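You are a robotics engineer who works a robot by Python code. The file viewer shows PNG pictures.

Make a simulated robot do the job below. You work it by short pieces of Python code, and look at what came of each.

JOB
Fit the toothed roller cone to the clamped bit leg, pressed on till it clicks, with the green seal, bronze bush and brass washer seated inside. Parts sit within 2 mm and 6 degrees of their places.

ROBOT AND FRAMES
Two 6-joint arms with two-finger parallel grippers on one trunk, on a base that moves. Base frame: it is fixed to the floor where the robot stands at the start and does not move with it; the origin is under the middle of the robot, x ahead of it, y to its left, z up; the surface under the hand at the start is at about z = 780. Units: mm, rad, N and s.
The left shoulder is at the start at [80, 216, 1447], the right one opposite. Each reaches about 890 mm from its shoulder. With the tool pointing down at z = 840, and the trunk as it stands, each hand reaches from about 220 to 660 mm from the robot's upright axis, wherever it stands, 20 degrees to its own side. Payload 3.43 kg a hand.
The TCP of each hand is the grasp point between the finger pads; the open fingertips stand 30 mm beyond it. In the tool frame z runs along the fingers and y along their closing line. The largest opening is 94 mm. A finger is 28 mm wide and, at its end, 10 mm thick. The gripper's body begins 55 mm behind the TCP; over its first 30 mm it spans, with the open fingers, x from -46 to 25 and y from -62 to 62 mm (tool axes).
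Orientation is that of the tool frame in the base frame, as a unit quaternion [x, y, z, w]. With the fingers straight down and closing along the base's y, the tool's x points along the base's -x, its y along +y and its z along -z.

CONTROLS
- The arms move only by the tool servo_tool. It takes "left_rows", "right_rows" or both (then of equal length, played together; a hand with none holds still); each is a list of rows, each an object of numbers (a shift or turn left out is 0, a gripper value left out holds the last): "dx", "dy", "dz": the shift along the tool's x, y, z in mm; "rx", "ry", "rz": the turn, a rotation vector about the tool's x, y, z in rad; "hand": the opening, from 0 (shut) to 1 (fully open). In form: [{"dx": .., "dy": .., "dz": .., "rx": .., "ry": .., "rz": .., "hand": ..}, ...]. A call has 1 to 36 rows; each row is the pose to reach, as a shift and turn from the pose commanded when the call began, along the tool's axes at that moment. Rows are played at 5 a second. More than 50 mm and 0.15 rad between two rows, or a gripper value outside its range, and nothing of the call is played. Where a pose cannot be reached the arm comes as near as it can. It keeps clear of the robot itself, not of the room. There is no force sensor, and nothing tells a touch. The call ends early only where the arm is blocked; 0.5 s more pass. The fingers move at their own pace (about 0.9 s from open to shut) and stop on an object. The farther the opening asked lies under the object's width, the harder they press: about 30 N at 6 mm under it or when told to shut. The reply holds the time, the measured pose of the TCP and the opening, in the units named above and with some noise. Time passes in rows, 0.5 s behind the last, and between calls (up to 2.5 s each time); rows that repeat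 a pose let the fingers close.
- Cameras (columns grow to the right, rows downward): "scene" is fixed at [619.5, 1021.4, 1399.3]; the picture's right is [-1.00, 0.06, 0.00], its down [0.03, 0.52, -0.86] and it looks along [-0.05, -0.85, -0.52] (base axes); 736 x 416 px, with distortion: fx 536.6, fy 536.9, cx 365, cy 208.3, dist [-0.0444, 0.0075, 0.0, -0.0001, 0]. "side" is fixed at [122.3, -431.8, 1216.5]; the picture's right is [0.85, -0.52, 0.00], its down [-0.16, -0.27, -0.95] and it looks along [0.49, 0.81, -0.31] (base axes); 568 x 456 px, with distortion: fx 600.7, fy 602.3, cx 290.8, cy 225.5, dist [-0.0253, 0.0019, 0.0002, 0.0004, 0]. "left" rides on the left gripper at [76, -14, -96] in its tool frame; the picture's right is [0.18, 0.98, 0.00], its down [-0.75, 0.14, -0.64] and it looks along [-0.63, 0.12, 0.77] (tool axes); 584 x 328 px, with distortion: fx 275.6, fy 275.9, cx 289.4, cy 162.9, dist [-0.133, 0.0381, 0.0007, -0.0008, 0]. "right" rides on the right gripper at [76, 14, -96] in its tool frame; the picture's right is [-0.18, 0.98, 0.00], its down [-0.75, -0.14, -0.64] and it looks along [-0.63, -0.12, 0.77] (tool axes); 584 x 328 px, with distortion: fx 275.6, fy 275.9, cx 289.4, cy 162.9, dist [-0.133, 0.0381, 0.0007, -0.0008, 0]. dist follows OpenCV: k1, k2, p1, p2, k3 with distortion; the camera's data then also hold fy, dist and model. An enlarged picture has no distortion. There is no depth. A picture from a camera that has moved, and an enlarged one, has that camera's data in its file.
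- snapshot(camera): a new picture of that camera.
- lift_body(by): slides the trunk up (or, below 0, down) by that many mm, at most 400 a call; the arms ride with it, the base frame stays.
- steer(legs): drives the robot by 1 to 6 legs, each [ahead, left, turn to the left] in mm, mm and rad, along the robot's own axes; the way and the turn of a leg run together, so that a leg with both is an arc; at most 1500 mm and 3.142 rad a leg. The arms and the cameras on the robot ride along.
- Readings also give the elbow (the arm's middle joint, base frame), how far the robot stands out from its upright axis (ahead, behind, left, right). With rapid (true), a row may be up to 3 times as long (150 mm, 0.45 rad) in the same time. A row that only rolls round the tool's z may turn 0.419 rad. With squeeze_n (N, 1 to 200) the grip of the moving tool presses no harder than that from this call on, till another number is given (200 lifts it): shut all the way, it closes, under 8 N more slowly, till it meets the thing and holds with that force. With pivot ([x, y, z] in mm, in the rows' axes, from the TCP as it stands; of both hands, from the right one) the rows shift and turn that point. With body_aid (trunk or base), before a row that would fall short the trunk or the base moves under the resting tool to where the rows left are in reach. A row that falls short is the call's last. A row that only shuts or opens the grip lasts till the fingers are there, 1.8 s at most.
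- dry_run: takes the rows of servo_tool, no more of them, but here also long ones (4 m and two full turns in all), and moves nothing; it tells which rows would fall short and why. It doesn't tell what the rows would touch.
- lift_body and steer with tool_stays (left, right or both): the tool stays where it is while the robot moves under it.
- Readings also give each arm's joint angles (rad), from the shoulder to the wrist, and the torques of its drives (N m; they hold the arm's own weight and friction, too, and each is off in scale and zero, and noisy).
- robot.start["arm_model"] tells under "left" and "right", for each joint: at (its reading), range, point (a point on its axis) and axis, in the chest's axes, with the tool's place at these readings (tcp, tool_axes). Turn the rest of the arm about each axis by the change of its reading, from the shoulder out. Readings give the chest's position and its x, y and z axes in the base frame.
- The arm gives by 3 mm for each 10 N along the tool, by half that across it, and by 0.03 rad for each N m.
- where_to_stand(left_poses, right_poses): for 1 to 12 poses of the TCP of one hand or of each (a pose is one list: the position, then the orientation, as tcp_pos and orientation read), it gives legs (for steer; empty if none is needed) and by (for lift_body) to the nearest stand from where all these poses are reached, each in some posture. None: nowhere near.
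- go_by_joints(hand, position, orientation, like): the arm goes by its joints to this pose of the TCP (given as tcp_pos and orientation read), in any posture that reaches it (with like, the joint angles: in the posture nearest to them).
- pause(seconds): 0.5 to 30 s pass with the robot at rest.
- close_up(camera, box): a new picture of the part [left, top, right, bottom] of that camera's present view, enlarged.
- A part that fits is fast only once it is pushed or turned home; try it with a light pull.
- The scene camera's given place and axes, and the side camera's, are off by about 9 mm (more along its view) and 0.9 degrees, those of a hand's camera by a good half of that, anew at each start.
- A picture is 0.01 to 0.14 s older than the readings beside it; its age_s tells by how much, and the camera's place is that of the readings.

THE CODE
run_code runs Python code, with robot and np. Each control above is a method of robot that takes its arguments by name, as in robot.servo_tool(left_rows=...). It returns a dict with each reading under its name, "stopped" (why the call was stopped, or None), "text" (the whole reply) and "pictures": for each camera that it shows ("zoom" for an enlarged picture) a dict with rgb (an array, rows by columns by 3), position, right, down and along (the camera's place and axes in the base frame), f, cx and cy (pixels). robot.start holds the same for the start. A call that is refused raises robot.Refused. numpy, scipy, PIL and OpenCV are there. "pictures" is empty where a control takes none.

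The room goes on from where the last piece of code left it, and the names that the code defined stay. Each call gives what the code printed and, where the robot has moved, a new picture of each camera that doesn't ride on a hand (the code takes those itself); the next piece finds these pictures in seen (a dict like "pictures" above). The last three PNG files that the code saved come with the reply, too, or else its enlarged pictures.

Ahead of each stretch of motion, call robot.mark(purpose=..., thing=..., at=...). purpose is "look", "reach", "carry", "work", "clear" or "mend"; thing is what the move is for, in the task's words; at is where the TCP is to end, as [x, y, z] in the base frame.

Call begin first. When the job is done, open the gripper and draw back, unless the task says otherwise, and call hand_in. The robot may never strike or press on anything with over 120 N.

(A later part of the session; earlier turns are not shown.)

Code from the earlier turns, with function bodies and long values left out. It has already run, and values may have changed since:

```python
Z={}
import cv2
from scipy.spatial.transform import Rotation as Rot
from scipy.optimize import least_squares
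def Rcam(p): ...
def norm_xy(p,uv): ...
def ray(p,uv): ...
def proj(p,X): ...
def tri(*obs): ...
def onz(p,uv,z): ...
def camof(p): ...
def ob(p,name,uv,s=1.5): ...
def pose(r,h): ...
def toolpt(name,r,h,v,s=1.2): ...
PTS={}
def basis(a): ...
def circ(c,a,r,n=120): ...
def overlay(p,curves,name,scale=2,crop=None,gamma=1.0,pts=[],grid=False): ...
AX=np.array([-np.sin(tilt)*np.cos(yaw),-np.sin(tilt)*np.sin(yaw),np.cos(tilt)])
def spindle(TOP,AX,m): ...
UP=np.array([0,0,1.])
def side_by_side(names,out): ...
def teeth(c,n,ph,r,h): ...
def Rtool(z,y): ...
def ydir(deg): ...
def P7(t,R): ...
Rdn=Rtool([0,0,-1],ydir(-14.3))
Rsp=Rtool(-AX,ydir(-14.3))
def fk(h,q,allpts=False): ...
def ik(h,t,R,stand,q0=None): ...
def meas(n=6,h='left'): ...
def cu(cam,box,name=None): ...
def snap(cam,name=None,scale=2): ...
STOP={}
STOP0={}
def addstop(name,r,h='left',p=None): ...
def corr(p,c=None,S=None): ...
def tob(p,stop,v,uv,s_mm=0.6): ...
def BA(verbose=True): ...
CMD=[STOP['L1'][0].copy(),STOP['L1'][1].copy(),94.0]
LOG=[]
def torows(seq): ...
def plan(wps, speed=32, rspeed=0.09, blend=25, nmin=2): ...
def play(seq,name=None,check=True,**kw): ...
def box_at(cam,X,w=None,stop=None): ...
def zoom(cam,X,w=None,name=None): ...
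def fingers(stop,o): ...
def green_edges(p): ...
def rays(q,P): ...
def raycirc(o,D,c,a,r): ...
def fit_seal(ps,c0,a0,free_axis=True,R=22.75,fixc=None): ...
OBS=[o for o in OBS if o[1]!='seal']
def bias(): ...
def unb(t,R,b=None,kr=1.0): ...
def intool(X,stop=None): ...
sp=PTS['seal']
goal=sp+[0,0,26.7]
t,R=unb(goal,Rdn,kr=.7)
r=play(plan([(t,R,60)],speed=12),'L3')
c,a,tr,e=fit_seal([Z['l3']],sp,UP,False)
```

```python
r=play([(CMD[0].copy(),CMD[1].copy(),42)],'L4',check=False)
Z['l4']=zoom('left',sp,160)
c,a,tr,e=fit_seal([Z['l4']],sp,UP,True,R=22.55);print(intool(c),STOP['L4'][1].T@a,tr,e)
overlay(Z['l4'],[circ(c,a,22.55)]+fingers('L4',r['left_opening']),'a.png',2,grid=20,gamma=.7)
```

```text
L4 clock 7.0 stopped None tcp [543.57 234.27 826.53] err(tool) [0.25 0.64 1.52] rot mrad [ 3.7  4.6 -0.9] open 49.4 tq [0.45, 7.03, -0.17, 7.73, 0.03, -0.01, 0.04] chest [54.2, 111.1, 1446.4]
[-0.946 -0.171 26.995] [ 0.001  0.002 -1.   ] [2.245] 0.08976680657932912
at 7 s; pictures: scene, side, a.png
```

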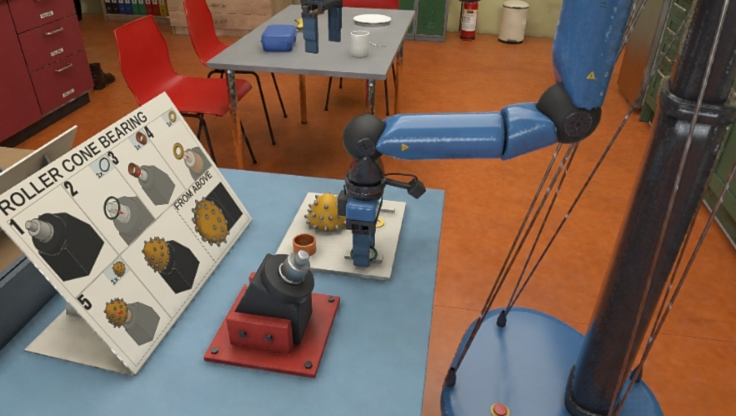

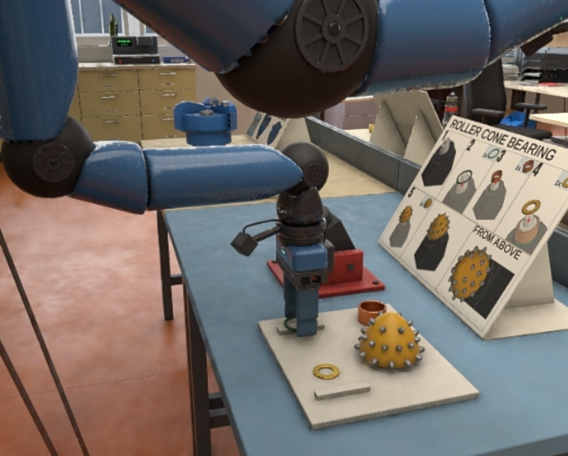

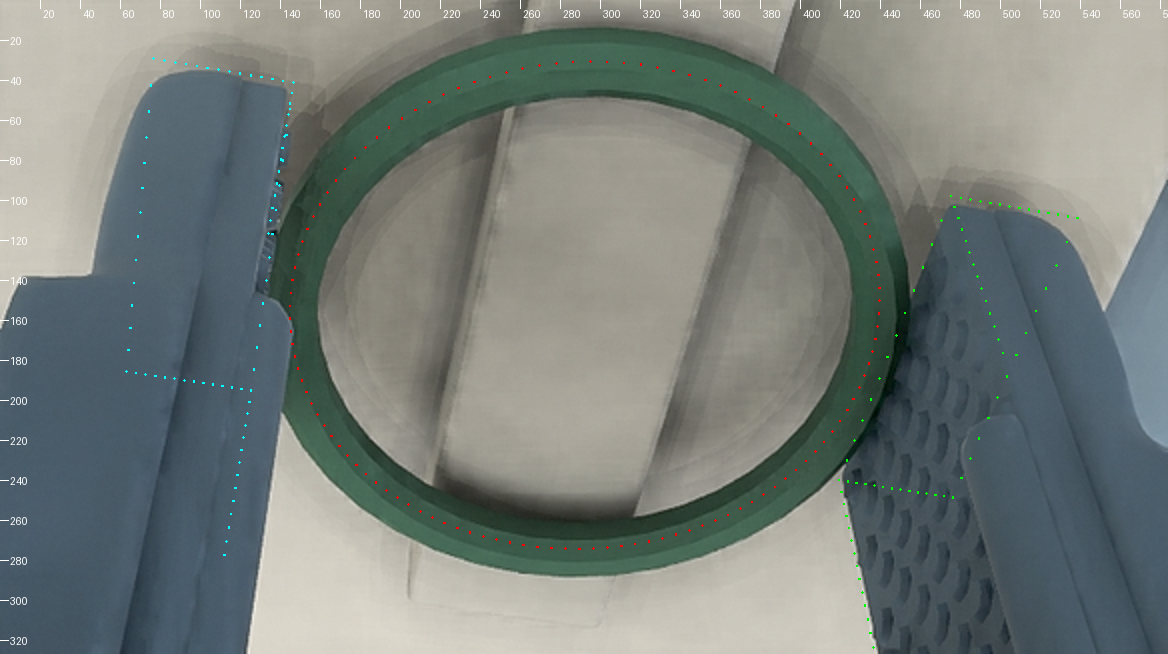

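```python
TOP=PTS['pin'].copy()
def Rmix(R0,R1,f): return R0@Rot.from_rotvec(f*Rot.from_matrix(R0.T@R1).as_rotvec()).as_matrix()
hold=np.array([-0.95,-0.15,27.0])
goal=TOP+AX*8-Rsp@hold
robot.mark(purpose='carry',thing='green seal',at=(TOP-AX*43-Rsp@hold).tolist())
b=np.array([0,0,-1.0])
seq=plan([(CMD[0]+[0,0,60],CMD[1],None),([580,330,975],Rmix(Rdn,Rsp,.7),None),(goal+AX*30-b,Rsp,None),(goal-b,Rsp,None)],speed=28,blend=35)
print(len(seq))
r=play(seq,'L5')
Z['l5']=zoom('left',TOP-AX*10,200);Z['sc5']=zoom('scene',TOP-AX*10);Z['sd5']=zoom('side',TOP-AX*10)
t,R=STOP['L5']
c,a,tr,e=fit_seal([Z['l5']],t+R@hold,AX,True,R=22.55);print(intool(c),R.T@a,tr,e)
SM=[(0,8),(15,16.5),(41,20),(46,39)]
for k,n in [('l5','a.png'),('sc5','b.png'),('sd5','c.png')]:
    overlay(Z[k],[circ(c,a,22.55)]+fingers('L5',r['left_opening'])+spindle(TOP,AX,SM),n,2,grid=20,gamma=.7)
```

```text
16
L5 clock 11.2 stopped None tcp [626.24 414.75 963.48] err(tool) [0.39 1.82 0.72] rot mrad [-0.9  0.7 -1.8] open 49.4 tq [0.67, 8.6, -0.26, 8.34, 0.45, 0.33, 0.03] chest [54.3, 111.2, 1446.4]
[-1.094 -0.146 27.208] [ 0.009  0.006 -1.   ] [2.106] 0.10064450929005342
at 11 s; pictures: scene, side, a.png, b.png, c.png
```

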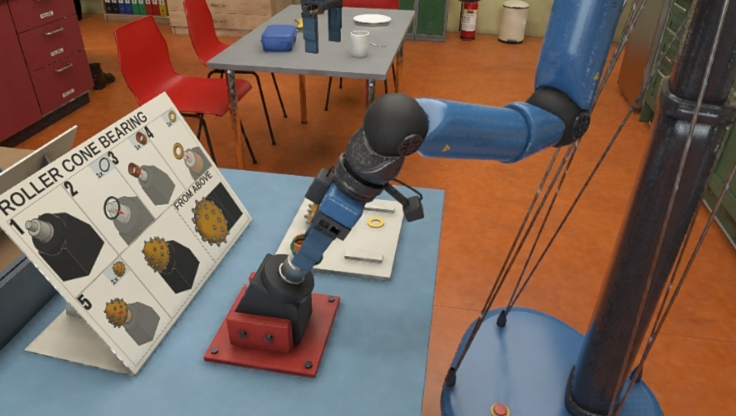

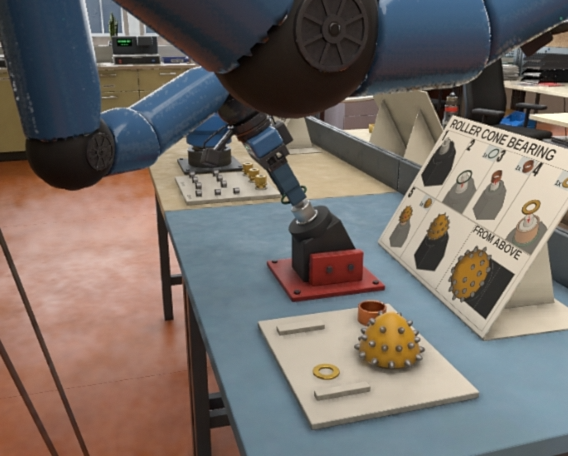

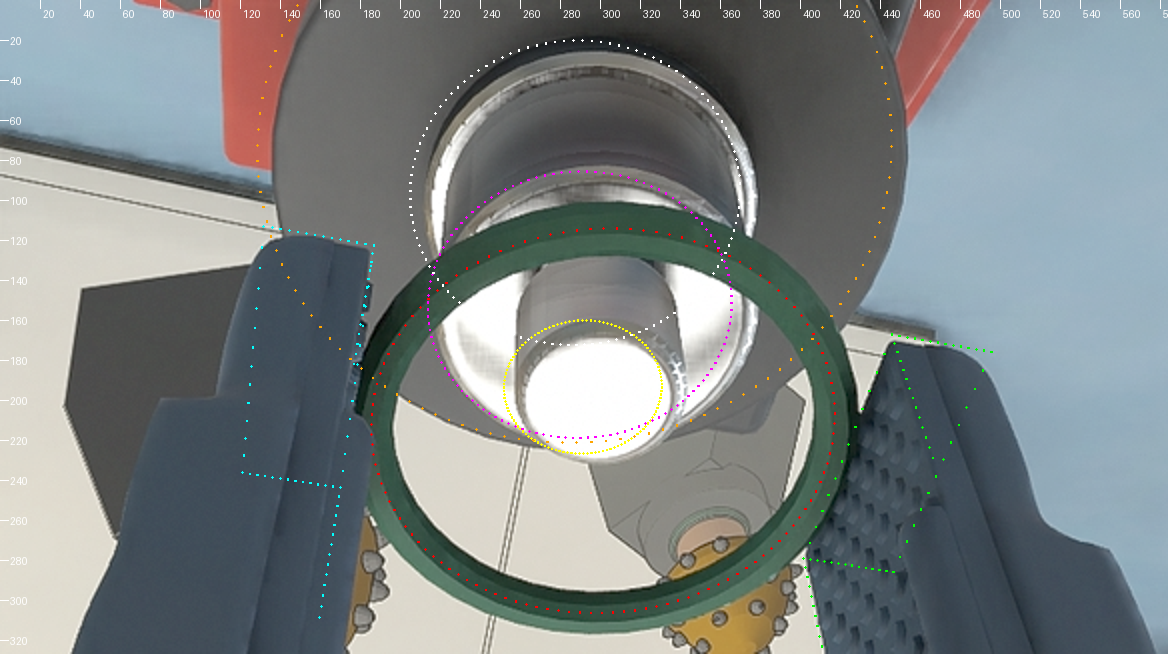

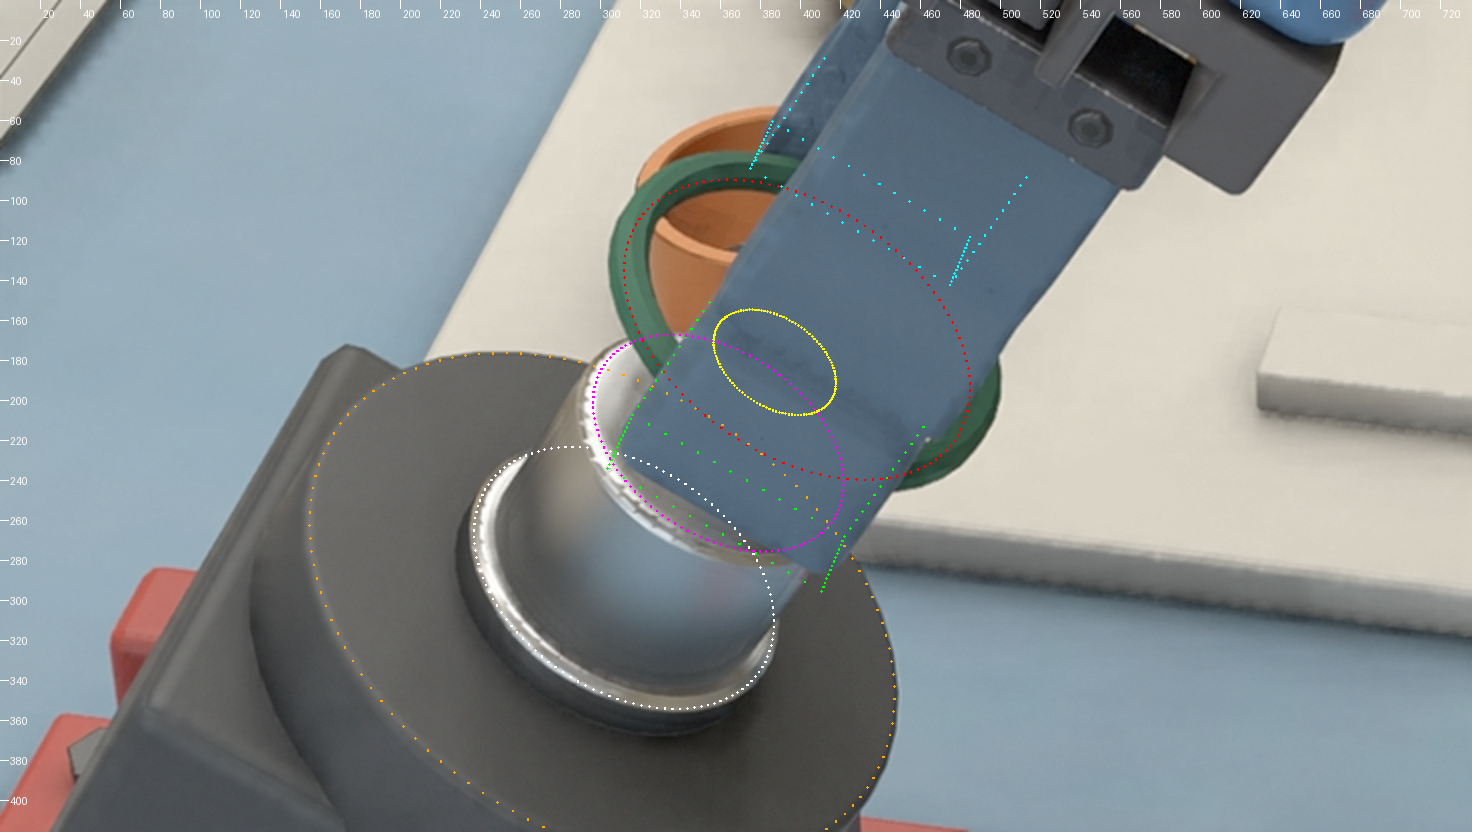

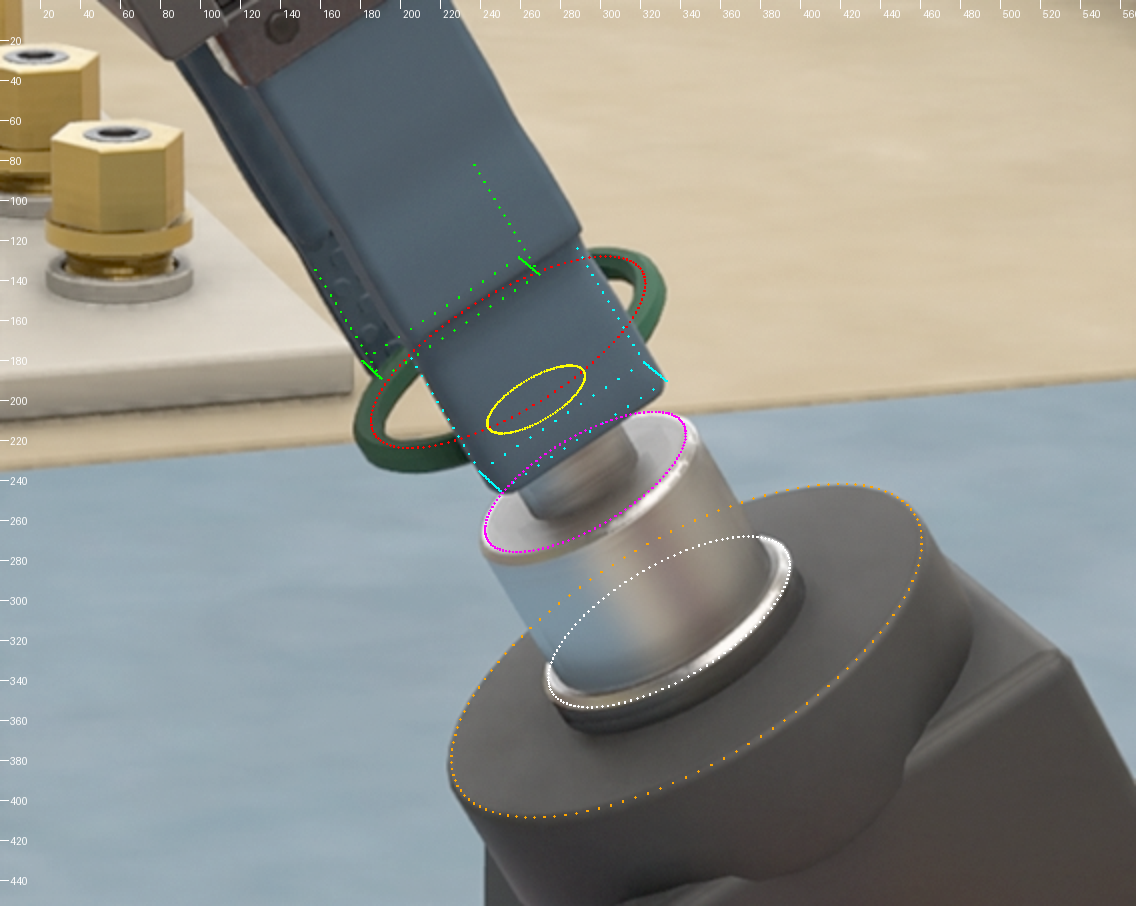

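```python
from scipy.ndimage import map_coordinates, gaussian_filter1d
def edgepts(p,c,a,r,angs,search=10,pol=0,chan=None,outer=False,thr=0.35):
    # angs: image-direction angle ranges (deg, 0=right, 90=down) in which to look
    q=corr(p);uv=proj(q,circ(c,a,r,180))[:-1];c2=uv.mean(0)
    tn=np.roll(uv,-1,0)-np.roll(uv,1,0);n=np.c_[tn[:,1],-tn[:,0]];n/=np.linalg.norm(n,axis=1)[:,None]
    n*=np.sign(((uv-c2)*n).sum(1))[:,None]
    th=np.degrees(np.arctan2(*(uv-c2).T[::-1]))%360
    img=p['rgb'].astype(float) if chan is None else chan(p['rgb'].astype(float))[...,None]
    H,W=img.shape[:2];out=[];ss=np.arange(-search,search+.01,.25)
    for i in range(len(uv)):
        if not any((th[i]-lo)%360<=(hi-lo) for lo,hi in angs): continue
        L=uv[i]+ss[:,None]*n[i]
        if L[:,0].min()<1 or L[:,1].min()<1 or L[:,0].max()>W-2 or L[:,1].max()>H-2: continue
        pr=np.array([map_coordinates(img[...,k],[L[:,1],L[:,0]],order=1) for k in range(img.shape[2])])
        g=gaussian_filter1d(pr,3,axis=1,order=1,mode='nearest')
        g=np.linalg.norm(g,axis=0) if pol==0 else pol*g.sum(0)
        k=int(np.argmax(g))
        if outer:
            pk=[j for j in range(1,len(g)-1) if g[j]>=g[j-1] and g[j]>g[j+1] and g[j]>thr*g[k]]
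            if pk: k=pk[-1]
        if 0<k<len(g)-1: out.append(L[k])
    return np.array(out)
def circfit(p,P,c,a,r,free_r=True):
    q=corr(p);o,D=rays(q,P);u,v,a=basis(a)
    X=o+D*(((c-o)@a)/(D@a))[:,None]
    f=lambda x: np.r_[np.linalg.norm(X-(c+x[0]*u+x[1]*v),axis=1)-r-x[2],x[2]*(0.05 if free_r else 100)]
    s=least_squares(f,np.zeros(3),loss='soft_l1',f_scale=.08)
    c2=c+s.x[0]*u+s.x[1]*v
    return c2,r+s.x[2],np.median(np.abs(s.fun)),proj(q,c2)[0]
Z['l5b']=zoom('left',TOP-AX*35,190)
p=Z['l5b'];ys=Rsp[:,1];d0=ys*1.7+Rsp[:,0]*-.8
out=[];cs=[]
for nm,s,rr,angs,pol,se in [('disc',46.5,39.8,[(170,380)],0,8),('collar',41,20,[(175,230),(310,365)],-1,8),('shoulder',15.7,17.3,[(130,185),(355,400)],-1,6),('pin',.7,8.8,[(30,150)],-1,6)]:
    c=TOP-AX*s+d0;P=edgepts(p,c,AX,rr,angs,se,pol,outer=True);c2,r2,e,uv=circfit(p,P,c,AX,rr)
    print(nm,Rsp.T@(c2-(TOP-AX*s)),r2,e,uv);out+=list(P);cs.append(circ(c2,AX,r2))
overlay(p,cs,'a.png',3,(100,0,480,327),grid=20,pts=out)
overlay(p,[],'b.png',3,(100,0,480,327),grid=20)
for k in ['sc5','sd5']:
    t,R=STOP['L5'];c,a,tr,e=fit_seal([Z[k]],t+R@[-1.05,-.15,27.1],-R[:,2],False,R=22.55);print(k,intool(c),tr,e,proj(corr(Z[k]),c),proj(corr(Z[k]),t+R@[-1.05,-.15,27.1]))
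```

```text
disc [0.422 1.787 0.   ] 39.4325967457882 0.3954491449574969 [297.044 146.727]
collar [-0.258  2.207  0.   ] 19.68933322962194 0.15549354850935004 [298.799 160.287]
shoulder [-0.845  2.106  0.   ] 17.42463047858641 0.12102882332582722 [301.095 218.38 ]
pin [0.421 2.16  0.   ] 9.373216665743284 0.22414741489680046 [305.075 252.655]
sc5 [-2.484 12.463 15.084] [1.888] 0.13014937995395837 [[403.015 159.131]] [[399.648 163.268]]
sd5 [  1.289 -16.777  21.338] [1.895] 0.1327384575365067 [[254.015 178.855]] [[253.174 175.216]]
at 11 s; pictures: a.png, b.png
```

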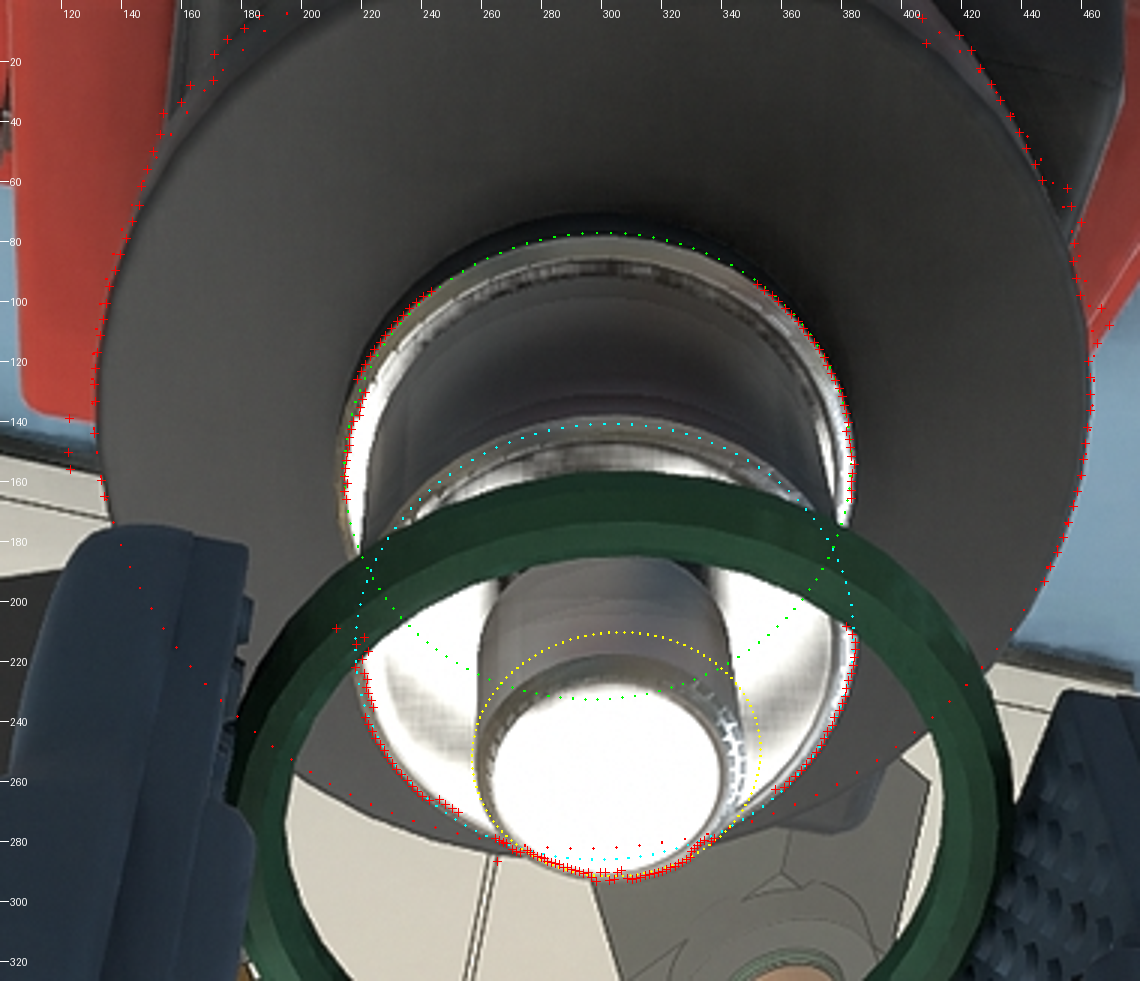

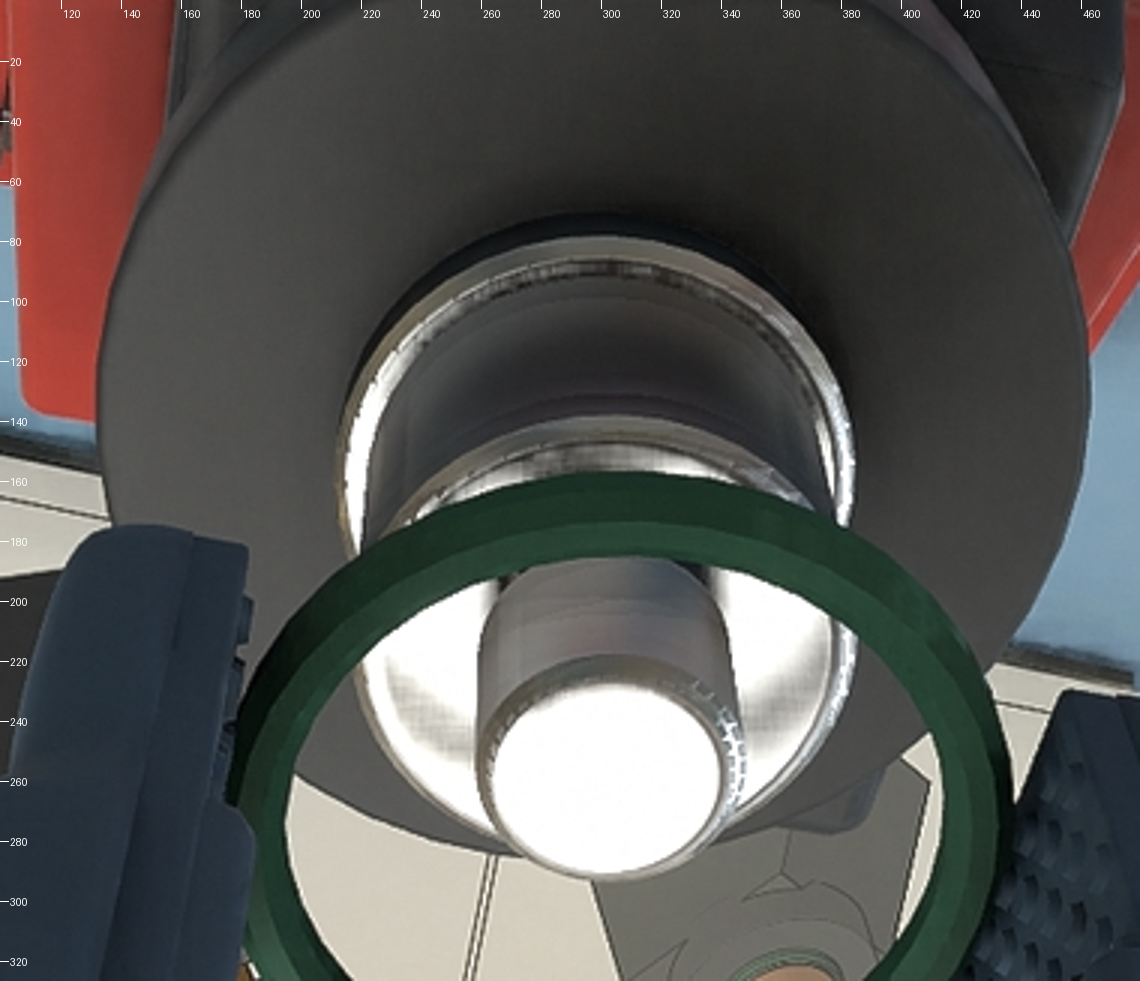

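```python
# precise spindle fit in the two fixed cameras
res={}
for k,rng in [('sc_leg',{'disc':[(200,255),(335,395)],'pin':[(200,360)],'collar':[(60,200)],'shoulder':[(215,260),(-10,40)]}),('sd_leg',{'disc':[(150,200),(285,330)],'pin':[(170,330)],'collar':[(-20,160)],'shoulder':[(165,215),(290,340)]})]:
    out=[];cs=[]
    for nm,s,rr,pol in [('disc',46.4,39.6,0),('collar',41.6,19.9,-1),('shoulder',15.5,17.2,0),('pin',.4,8.6,0)]:
        c=TOP-AX*s;P=edgepts(Z[k],c,AX,rr,rng[nm],4,pol,outer=True,thr=.5);c2,r2,e,uv=circfit(Z[k],P,c,AX,rr,False)
        print(k,nm,(uv-proj(corr(Z[k]),c)[0]),r2,e);out+=list(P);cs.append(circ(c2,AX,r2))
    overlay(Z[k],cs,'a.png' if k=='sc_leg' else 'b.png',3,(120,40,470,360),pts=out,gamma=.7)
```

```text
sc_leg disc [ 0.665 -0.035] 39.5999560567876 0.08956819861201026
sc_leg collar [-0.776  0.112] 19.900028243291672 0.07853985040292448
sc_leg shoulder [-0.411 -0.568] 17.200169939563608 0.33837596898226724
sc_leg pin [-0.282  1.375] 8.599883311466442 0.16419156157405385
sd_leg disc [-1.487  0.299] 39.59995353075987 0.08375929644976146
sd_leg collar [-2.068 -0.606] 19.90007974648674 0.1129430868905672
sd_leg shoulder [-1.11 -0.53] 17.20012815361605 0.26733922149761835
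sd_leg pin [-2.232 -1.264] 8.599998773727837 0.1196064549490039
at 11 s; pictures: a.png, b.png
```

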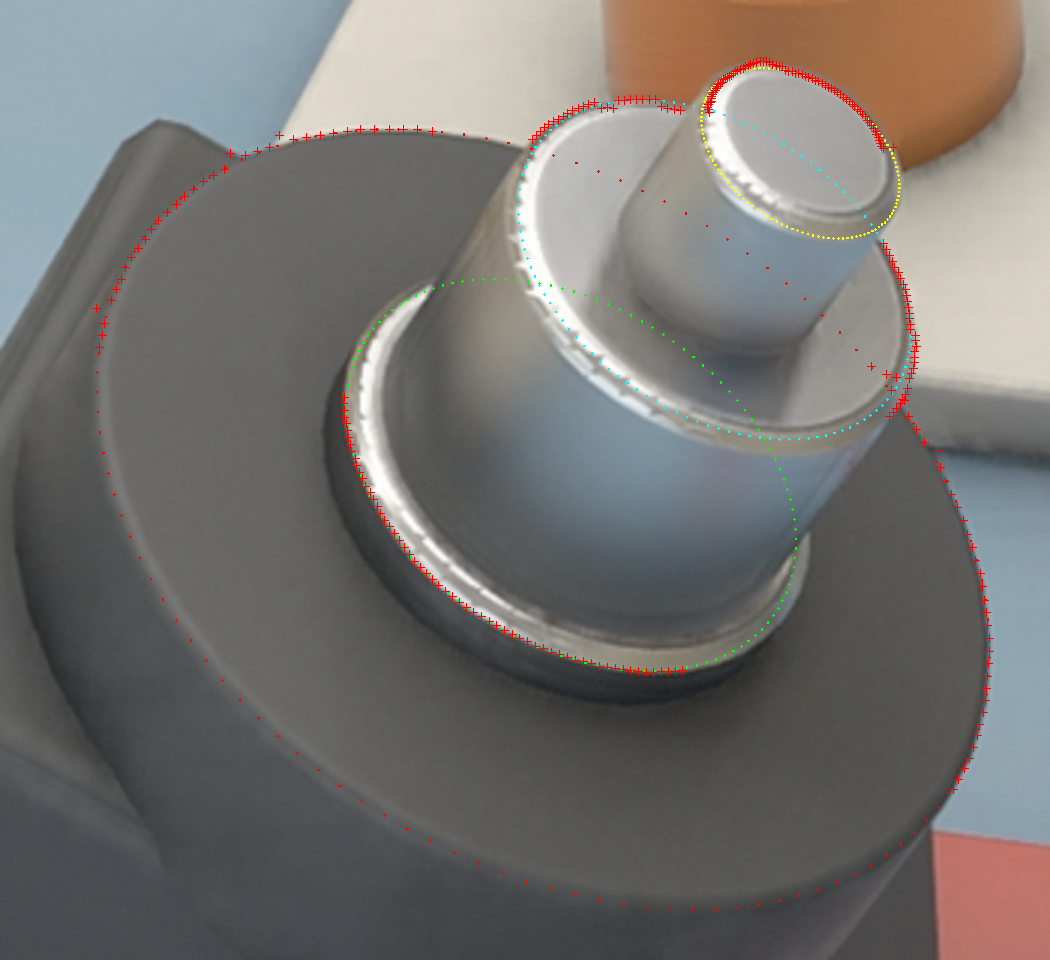

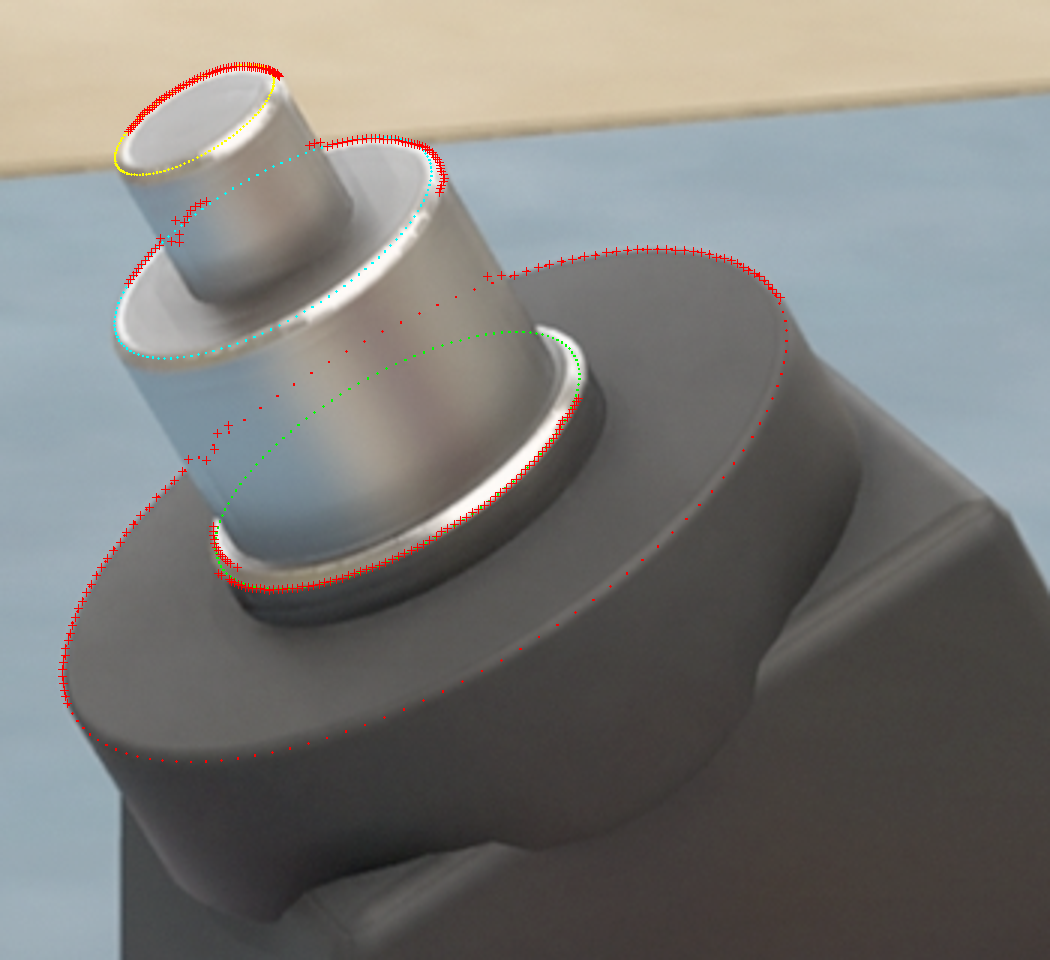

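```python
def solve_rel(stop,hand_obs,fix_obs,hs=1.0,verbose=True,prior=1.5):
    # hand_obs: (pic, world point, uv, (su,sv)); fix_obs: (pic, tool point, uv, sigma)
    t0,R0=STOP0[stop]
    def mk(x): return (t0+R0@x[:3],R0@Rot.from_rotvec(x[3:]).as_matrix())
    def f(x):
        S={stop:mk(x)};r=[]
        for p,X,uv,s in hand_obs: r+=list((proj(corr(p,None,S),X)[0]-uv)/np.array(s))
        for p,v,uv,s in fix_obs: r+=list((proj(corr(p),S[stop][0]+S[stop][1]@v)[0]-uv)/np.array(s))
        return np.r_[r,x[:3]/prior,x[3:]/.0015]
    s=least_squares(f,np.zeros(6),x_scale=[1,1,1,.001,.001,.001]);STOP[stop]=mk(s.x)
    if verbose: print('delta(tool)',s.x[:3],s.x[3:]*1000,'sd',np.sqrt(np.diag(np.linalg.inv(s.jac.T@s.jac)))[:3],'res',s.fun[:-6].round(1))
def inspin(X): return Rsp.T@(np.array(X)-TOP)
hold=np.array([-1.05,-.15,27.1])
solve_rel('L5',[(Z['l5b'],TOP,(301.5,258.7),(1,1)),(Z['l5b'],TOP-AX*41,(297.9,161),(1,3)),(Z['l5b'],TOP-AX*46.5,(297.3,149),(1,5))],
 [(Z['sc5'],hold,(403.0,159.1),1.5),(Z['sd5'],hold,(254.0+1.3,178.85),1.5)])
t,R=STOP['L5'];print('seal rel spindle',inspin(t+R@hold),'rot',Rot.from_matrix(Rsp.T@R).as_rotvec()*1000,'bias',Rsp.T@bias()[0])
overlay(Z['l5b'],spindle(TOP,AX,[(0,7.8),(15.5,17.3),(41.6,20),(46.3,39.5)])+[circ(t+R@hold,R[:,2],22.55)],'a.png',3,(100,0,480,327),grid=20)
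print(LOG[-1][1]['left_tcp_pos'],STOP0['L5'][0],STOP['L5'][0])
```

```text
delta(tool) [ 0.371 -1.823  0.267] [ 0.516 -0.094  0.002] sd [0.202 0.153 0.268] res [ 1.3 -0.2 -0.6 -0.  -0.6  0.3 -0.3  0.7 -0.6 -0.4]
seal rel spindle [ 0.174  0.011 -7.777] rot [-0.384  0.57  -1.844] bias [ 0.758 -0.001  0.988]
[626.5, 414.3, 963.3] [626.235 414.745 963.48 ] [625.606 413.024 963.063]
at 11 s; pictures: a.png
```

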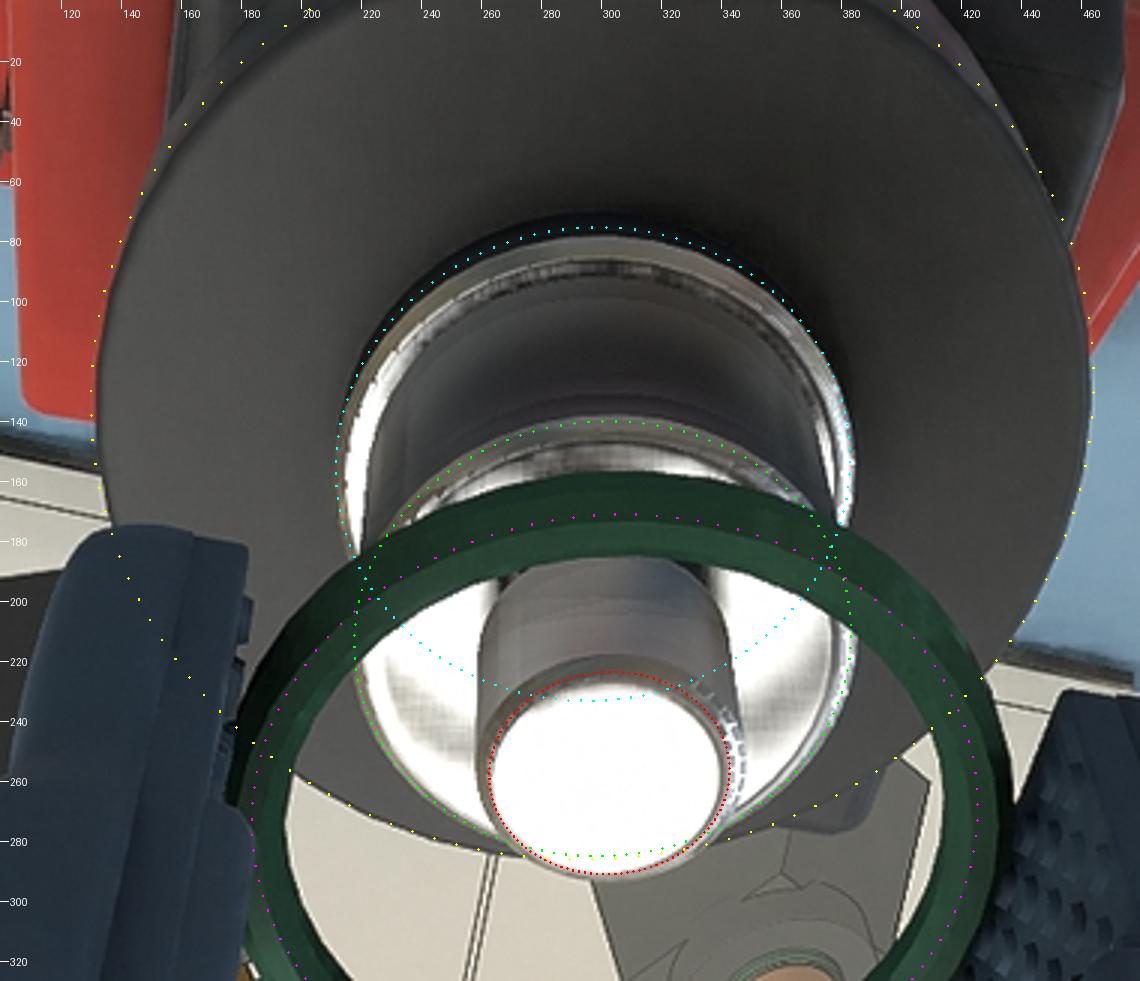

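```python
def axial(ds,dx=0,dy=0,speed=10,o=None,name=None,nmin=2,**kw):
    return play(plan([(CMD[0]+Rsp@np.array([dx,dy,ds]),CMD[1],o)],speed=speed,nmin=nmin),name,**kw)
r=axial(42.3,-.15,0,speed=10,name='L6')
Z['l6']=zoom('left',TOP-AX*30,190);Z['sc6']=zoom('scene',TOP-AX*20);Z['sd6']=zoom('side',TOP-AX*20)
t,R=STOP['L6'];t=t+Rsp@[.37,-1.82,.27];STOP['L6']=(t,R);STOP0['L6']=(t,R)
c,a,tr,e=fit_seal([Z['l6']],t+R@hold,AX,True,R=22.55);print('seal in tool',intool(c),R.T@a,tr,e,'rel',inspin(c))
for k in ['sc6','sd6']:
    c2,a2,tr,e=fit_seal([Z[k]],c,a,False,R=22.55);print(k,proj(corr(Z[k]),c2),proj(corr(Z[k]),c))
SM=[(0,7.8),(15.5,17.3),(41.6,20),(46.3,39.5)]
for k,n in [('l6','a.png'),('sc6','b.png'),('sd6','c.png')]:
    overlay(Z[k],[circ(c,a,22.55)]+spindle(TOP,AX,SM),n,2.5 if k=='l6' else 2,grid=20,gamma=.8)
```

```text
L6 clock 12.8 stopped None tcp [646.75 408.75 927.17] err(tool) [0.19 1.08 0.54] rot mrad [-1.2 -0.1 -1.8] open 49.4 tq [0.44, 9.75, -0.27, 8.16, 0.43, 0.46, -0.01] chest [54.2, 111.1, 1446.4]
seal in tool [ 0.072 -0.456 25.846] [-0.04   0.045 -0.998] [2.235] 0.2961289627076671 rel [ 0.931 -1.015 33.094]
sc6 [[342.699 241.248]] [[349.591 240.157]]
sd6 [[307.8  262.83]] [[303.449 264.177]]
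at 13 s; pictures: scene, side, a.png, b.png, c.png
```

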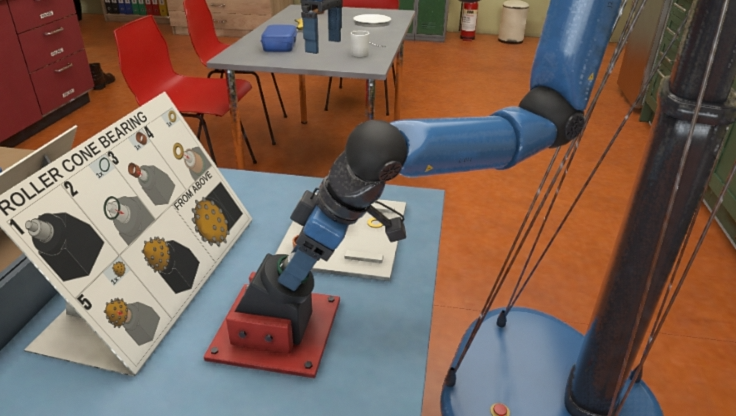

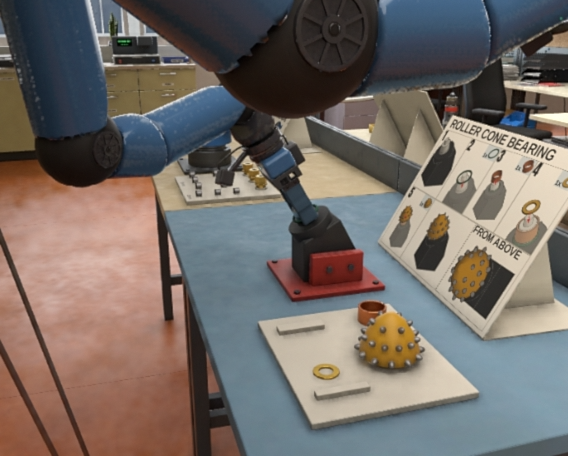

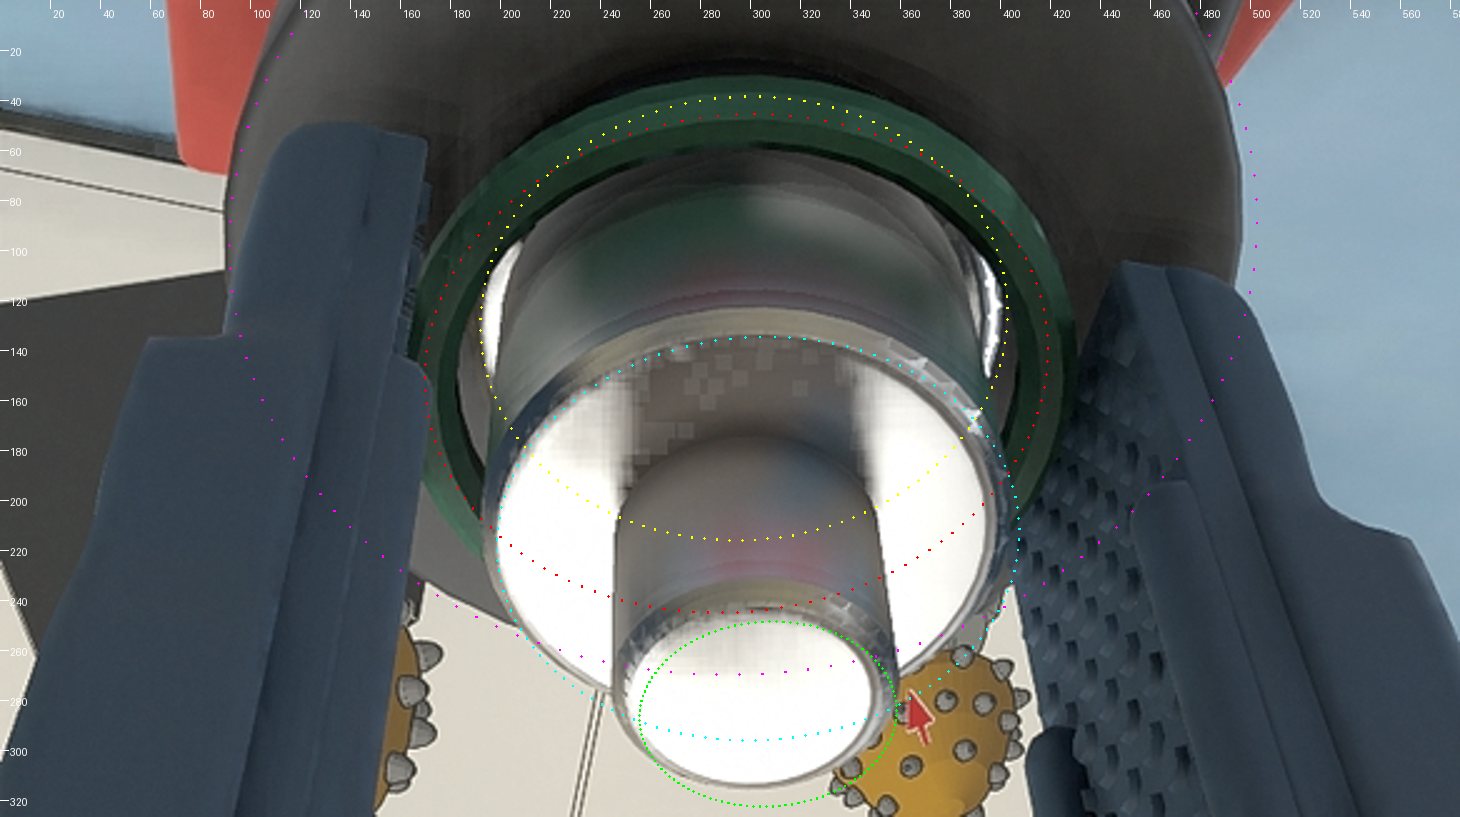

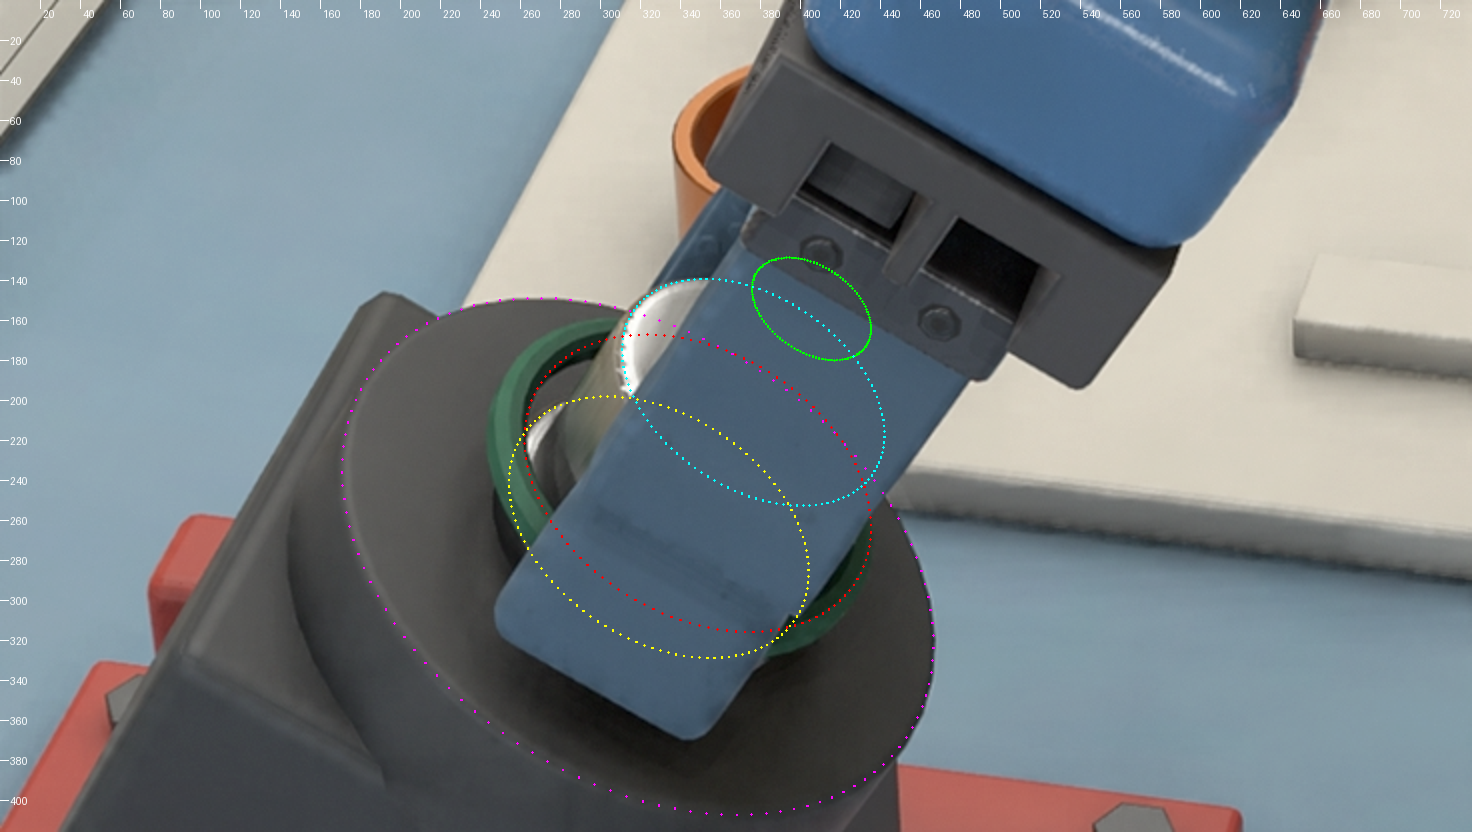

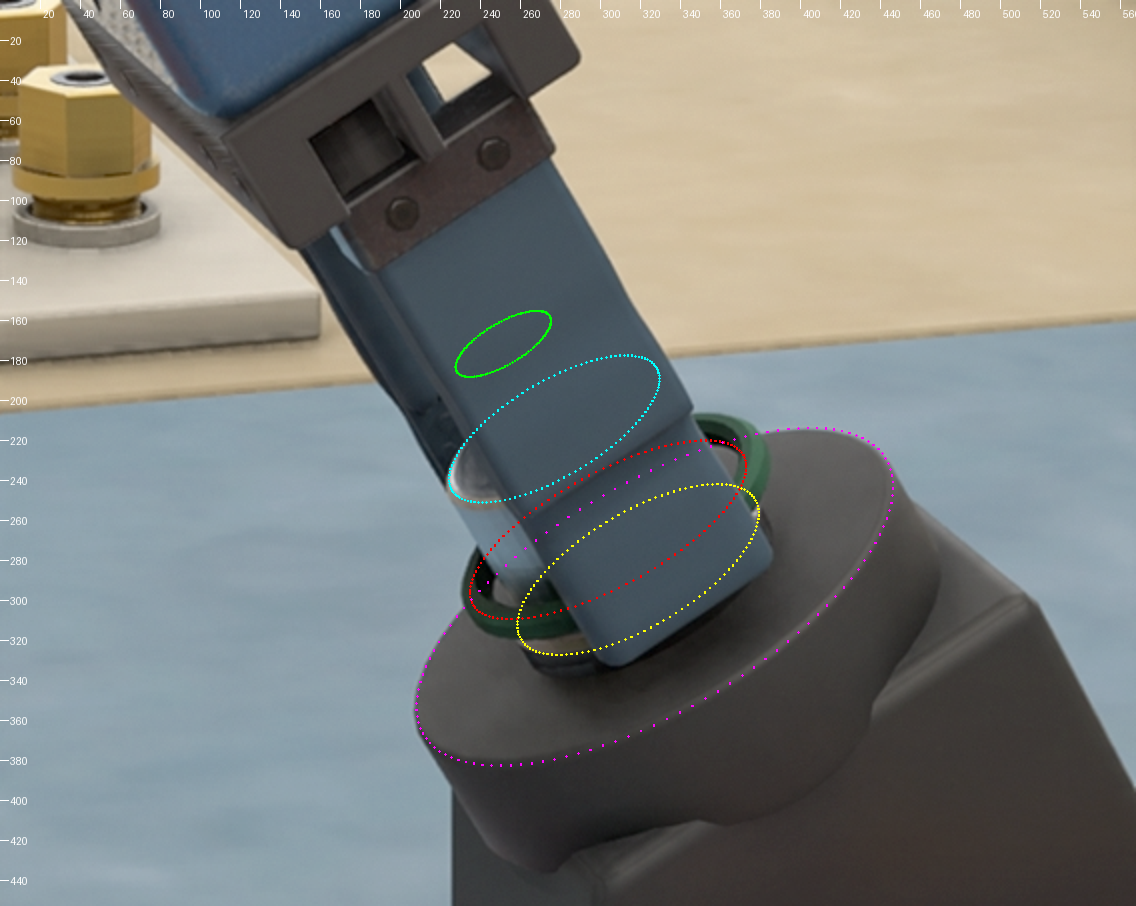

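```python
def imgc(p,s,r):
    uv=proj(corr(p),circ(TOP-AX*s,AX,r));return (uv.max(0)+uv.min(0))/2-proj(corr(p),TOP-AX*s)[0]
p=Z['l6']
solve_rel('L6',[(p,TOP,np.array((300.2,277.7))-imgc(p,0,7.3),(1,1.5)),(p,TOP-AX*15,np.array((296.2,212))-imgc(p,15,16),(1,3)),(p,TOP-AX*46.5,np.array((293,100))-imgc(p,46.5,39.6),(1,50))],
 [(Z['sc6'],hold,(342.7,241.2),1.5),(Z['sd6'],hold,(307.8+1.3,262.8),1.5)])
t,R=STOP['L6'];print('seal rel spindle',inspin(t+R@hold),'rot',Rot.from_matrix(Rsp.T@R).as_rotvec()*1000,'bias',Rsp.T@bias()[0])
overlay(p,spindle(TOP,AX,[(0,7.3),(15,16),(41.6,20),(46.3,39.5)])+[circ(t+R@hold,R[:,2],22.55)],'a.png',2.5,grid=20)
```

```text
delta(tool) [-0.502  1.087 -0.764] [0.5   0.034 0.003] sd [0.226 0.11  0.258] res [ 0.3  0.7  1.  -0.  -0.9 -0.3 -0.9  0.3 -1.2 -1.2]
seal rel spindle [-0.689  0.369 33.582] rot [-0.652 -0.049 -1.782] bias [0.062 0.349 0.048]
at 13 s; pictures: a.png
```

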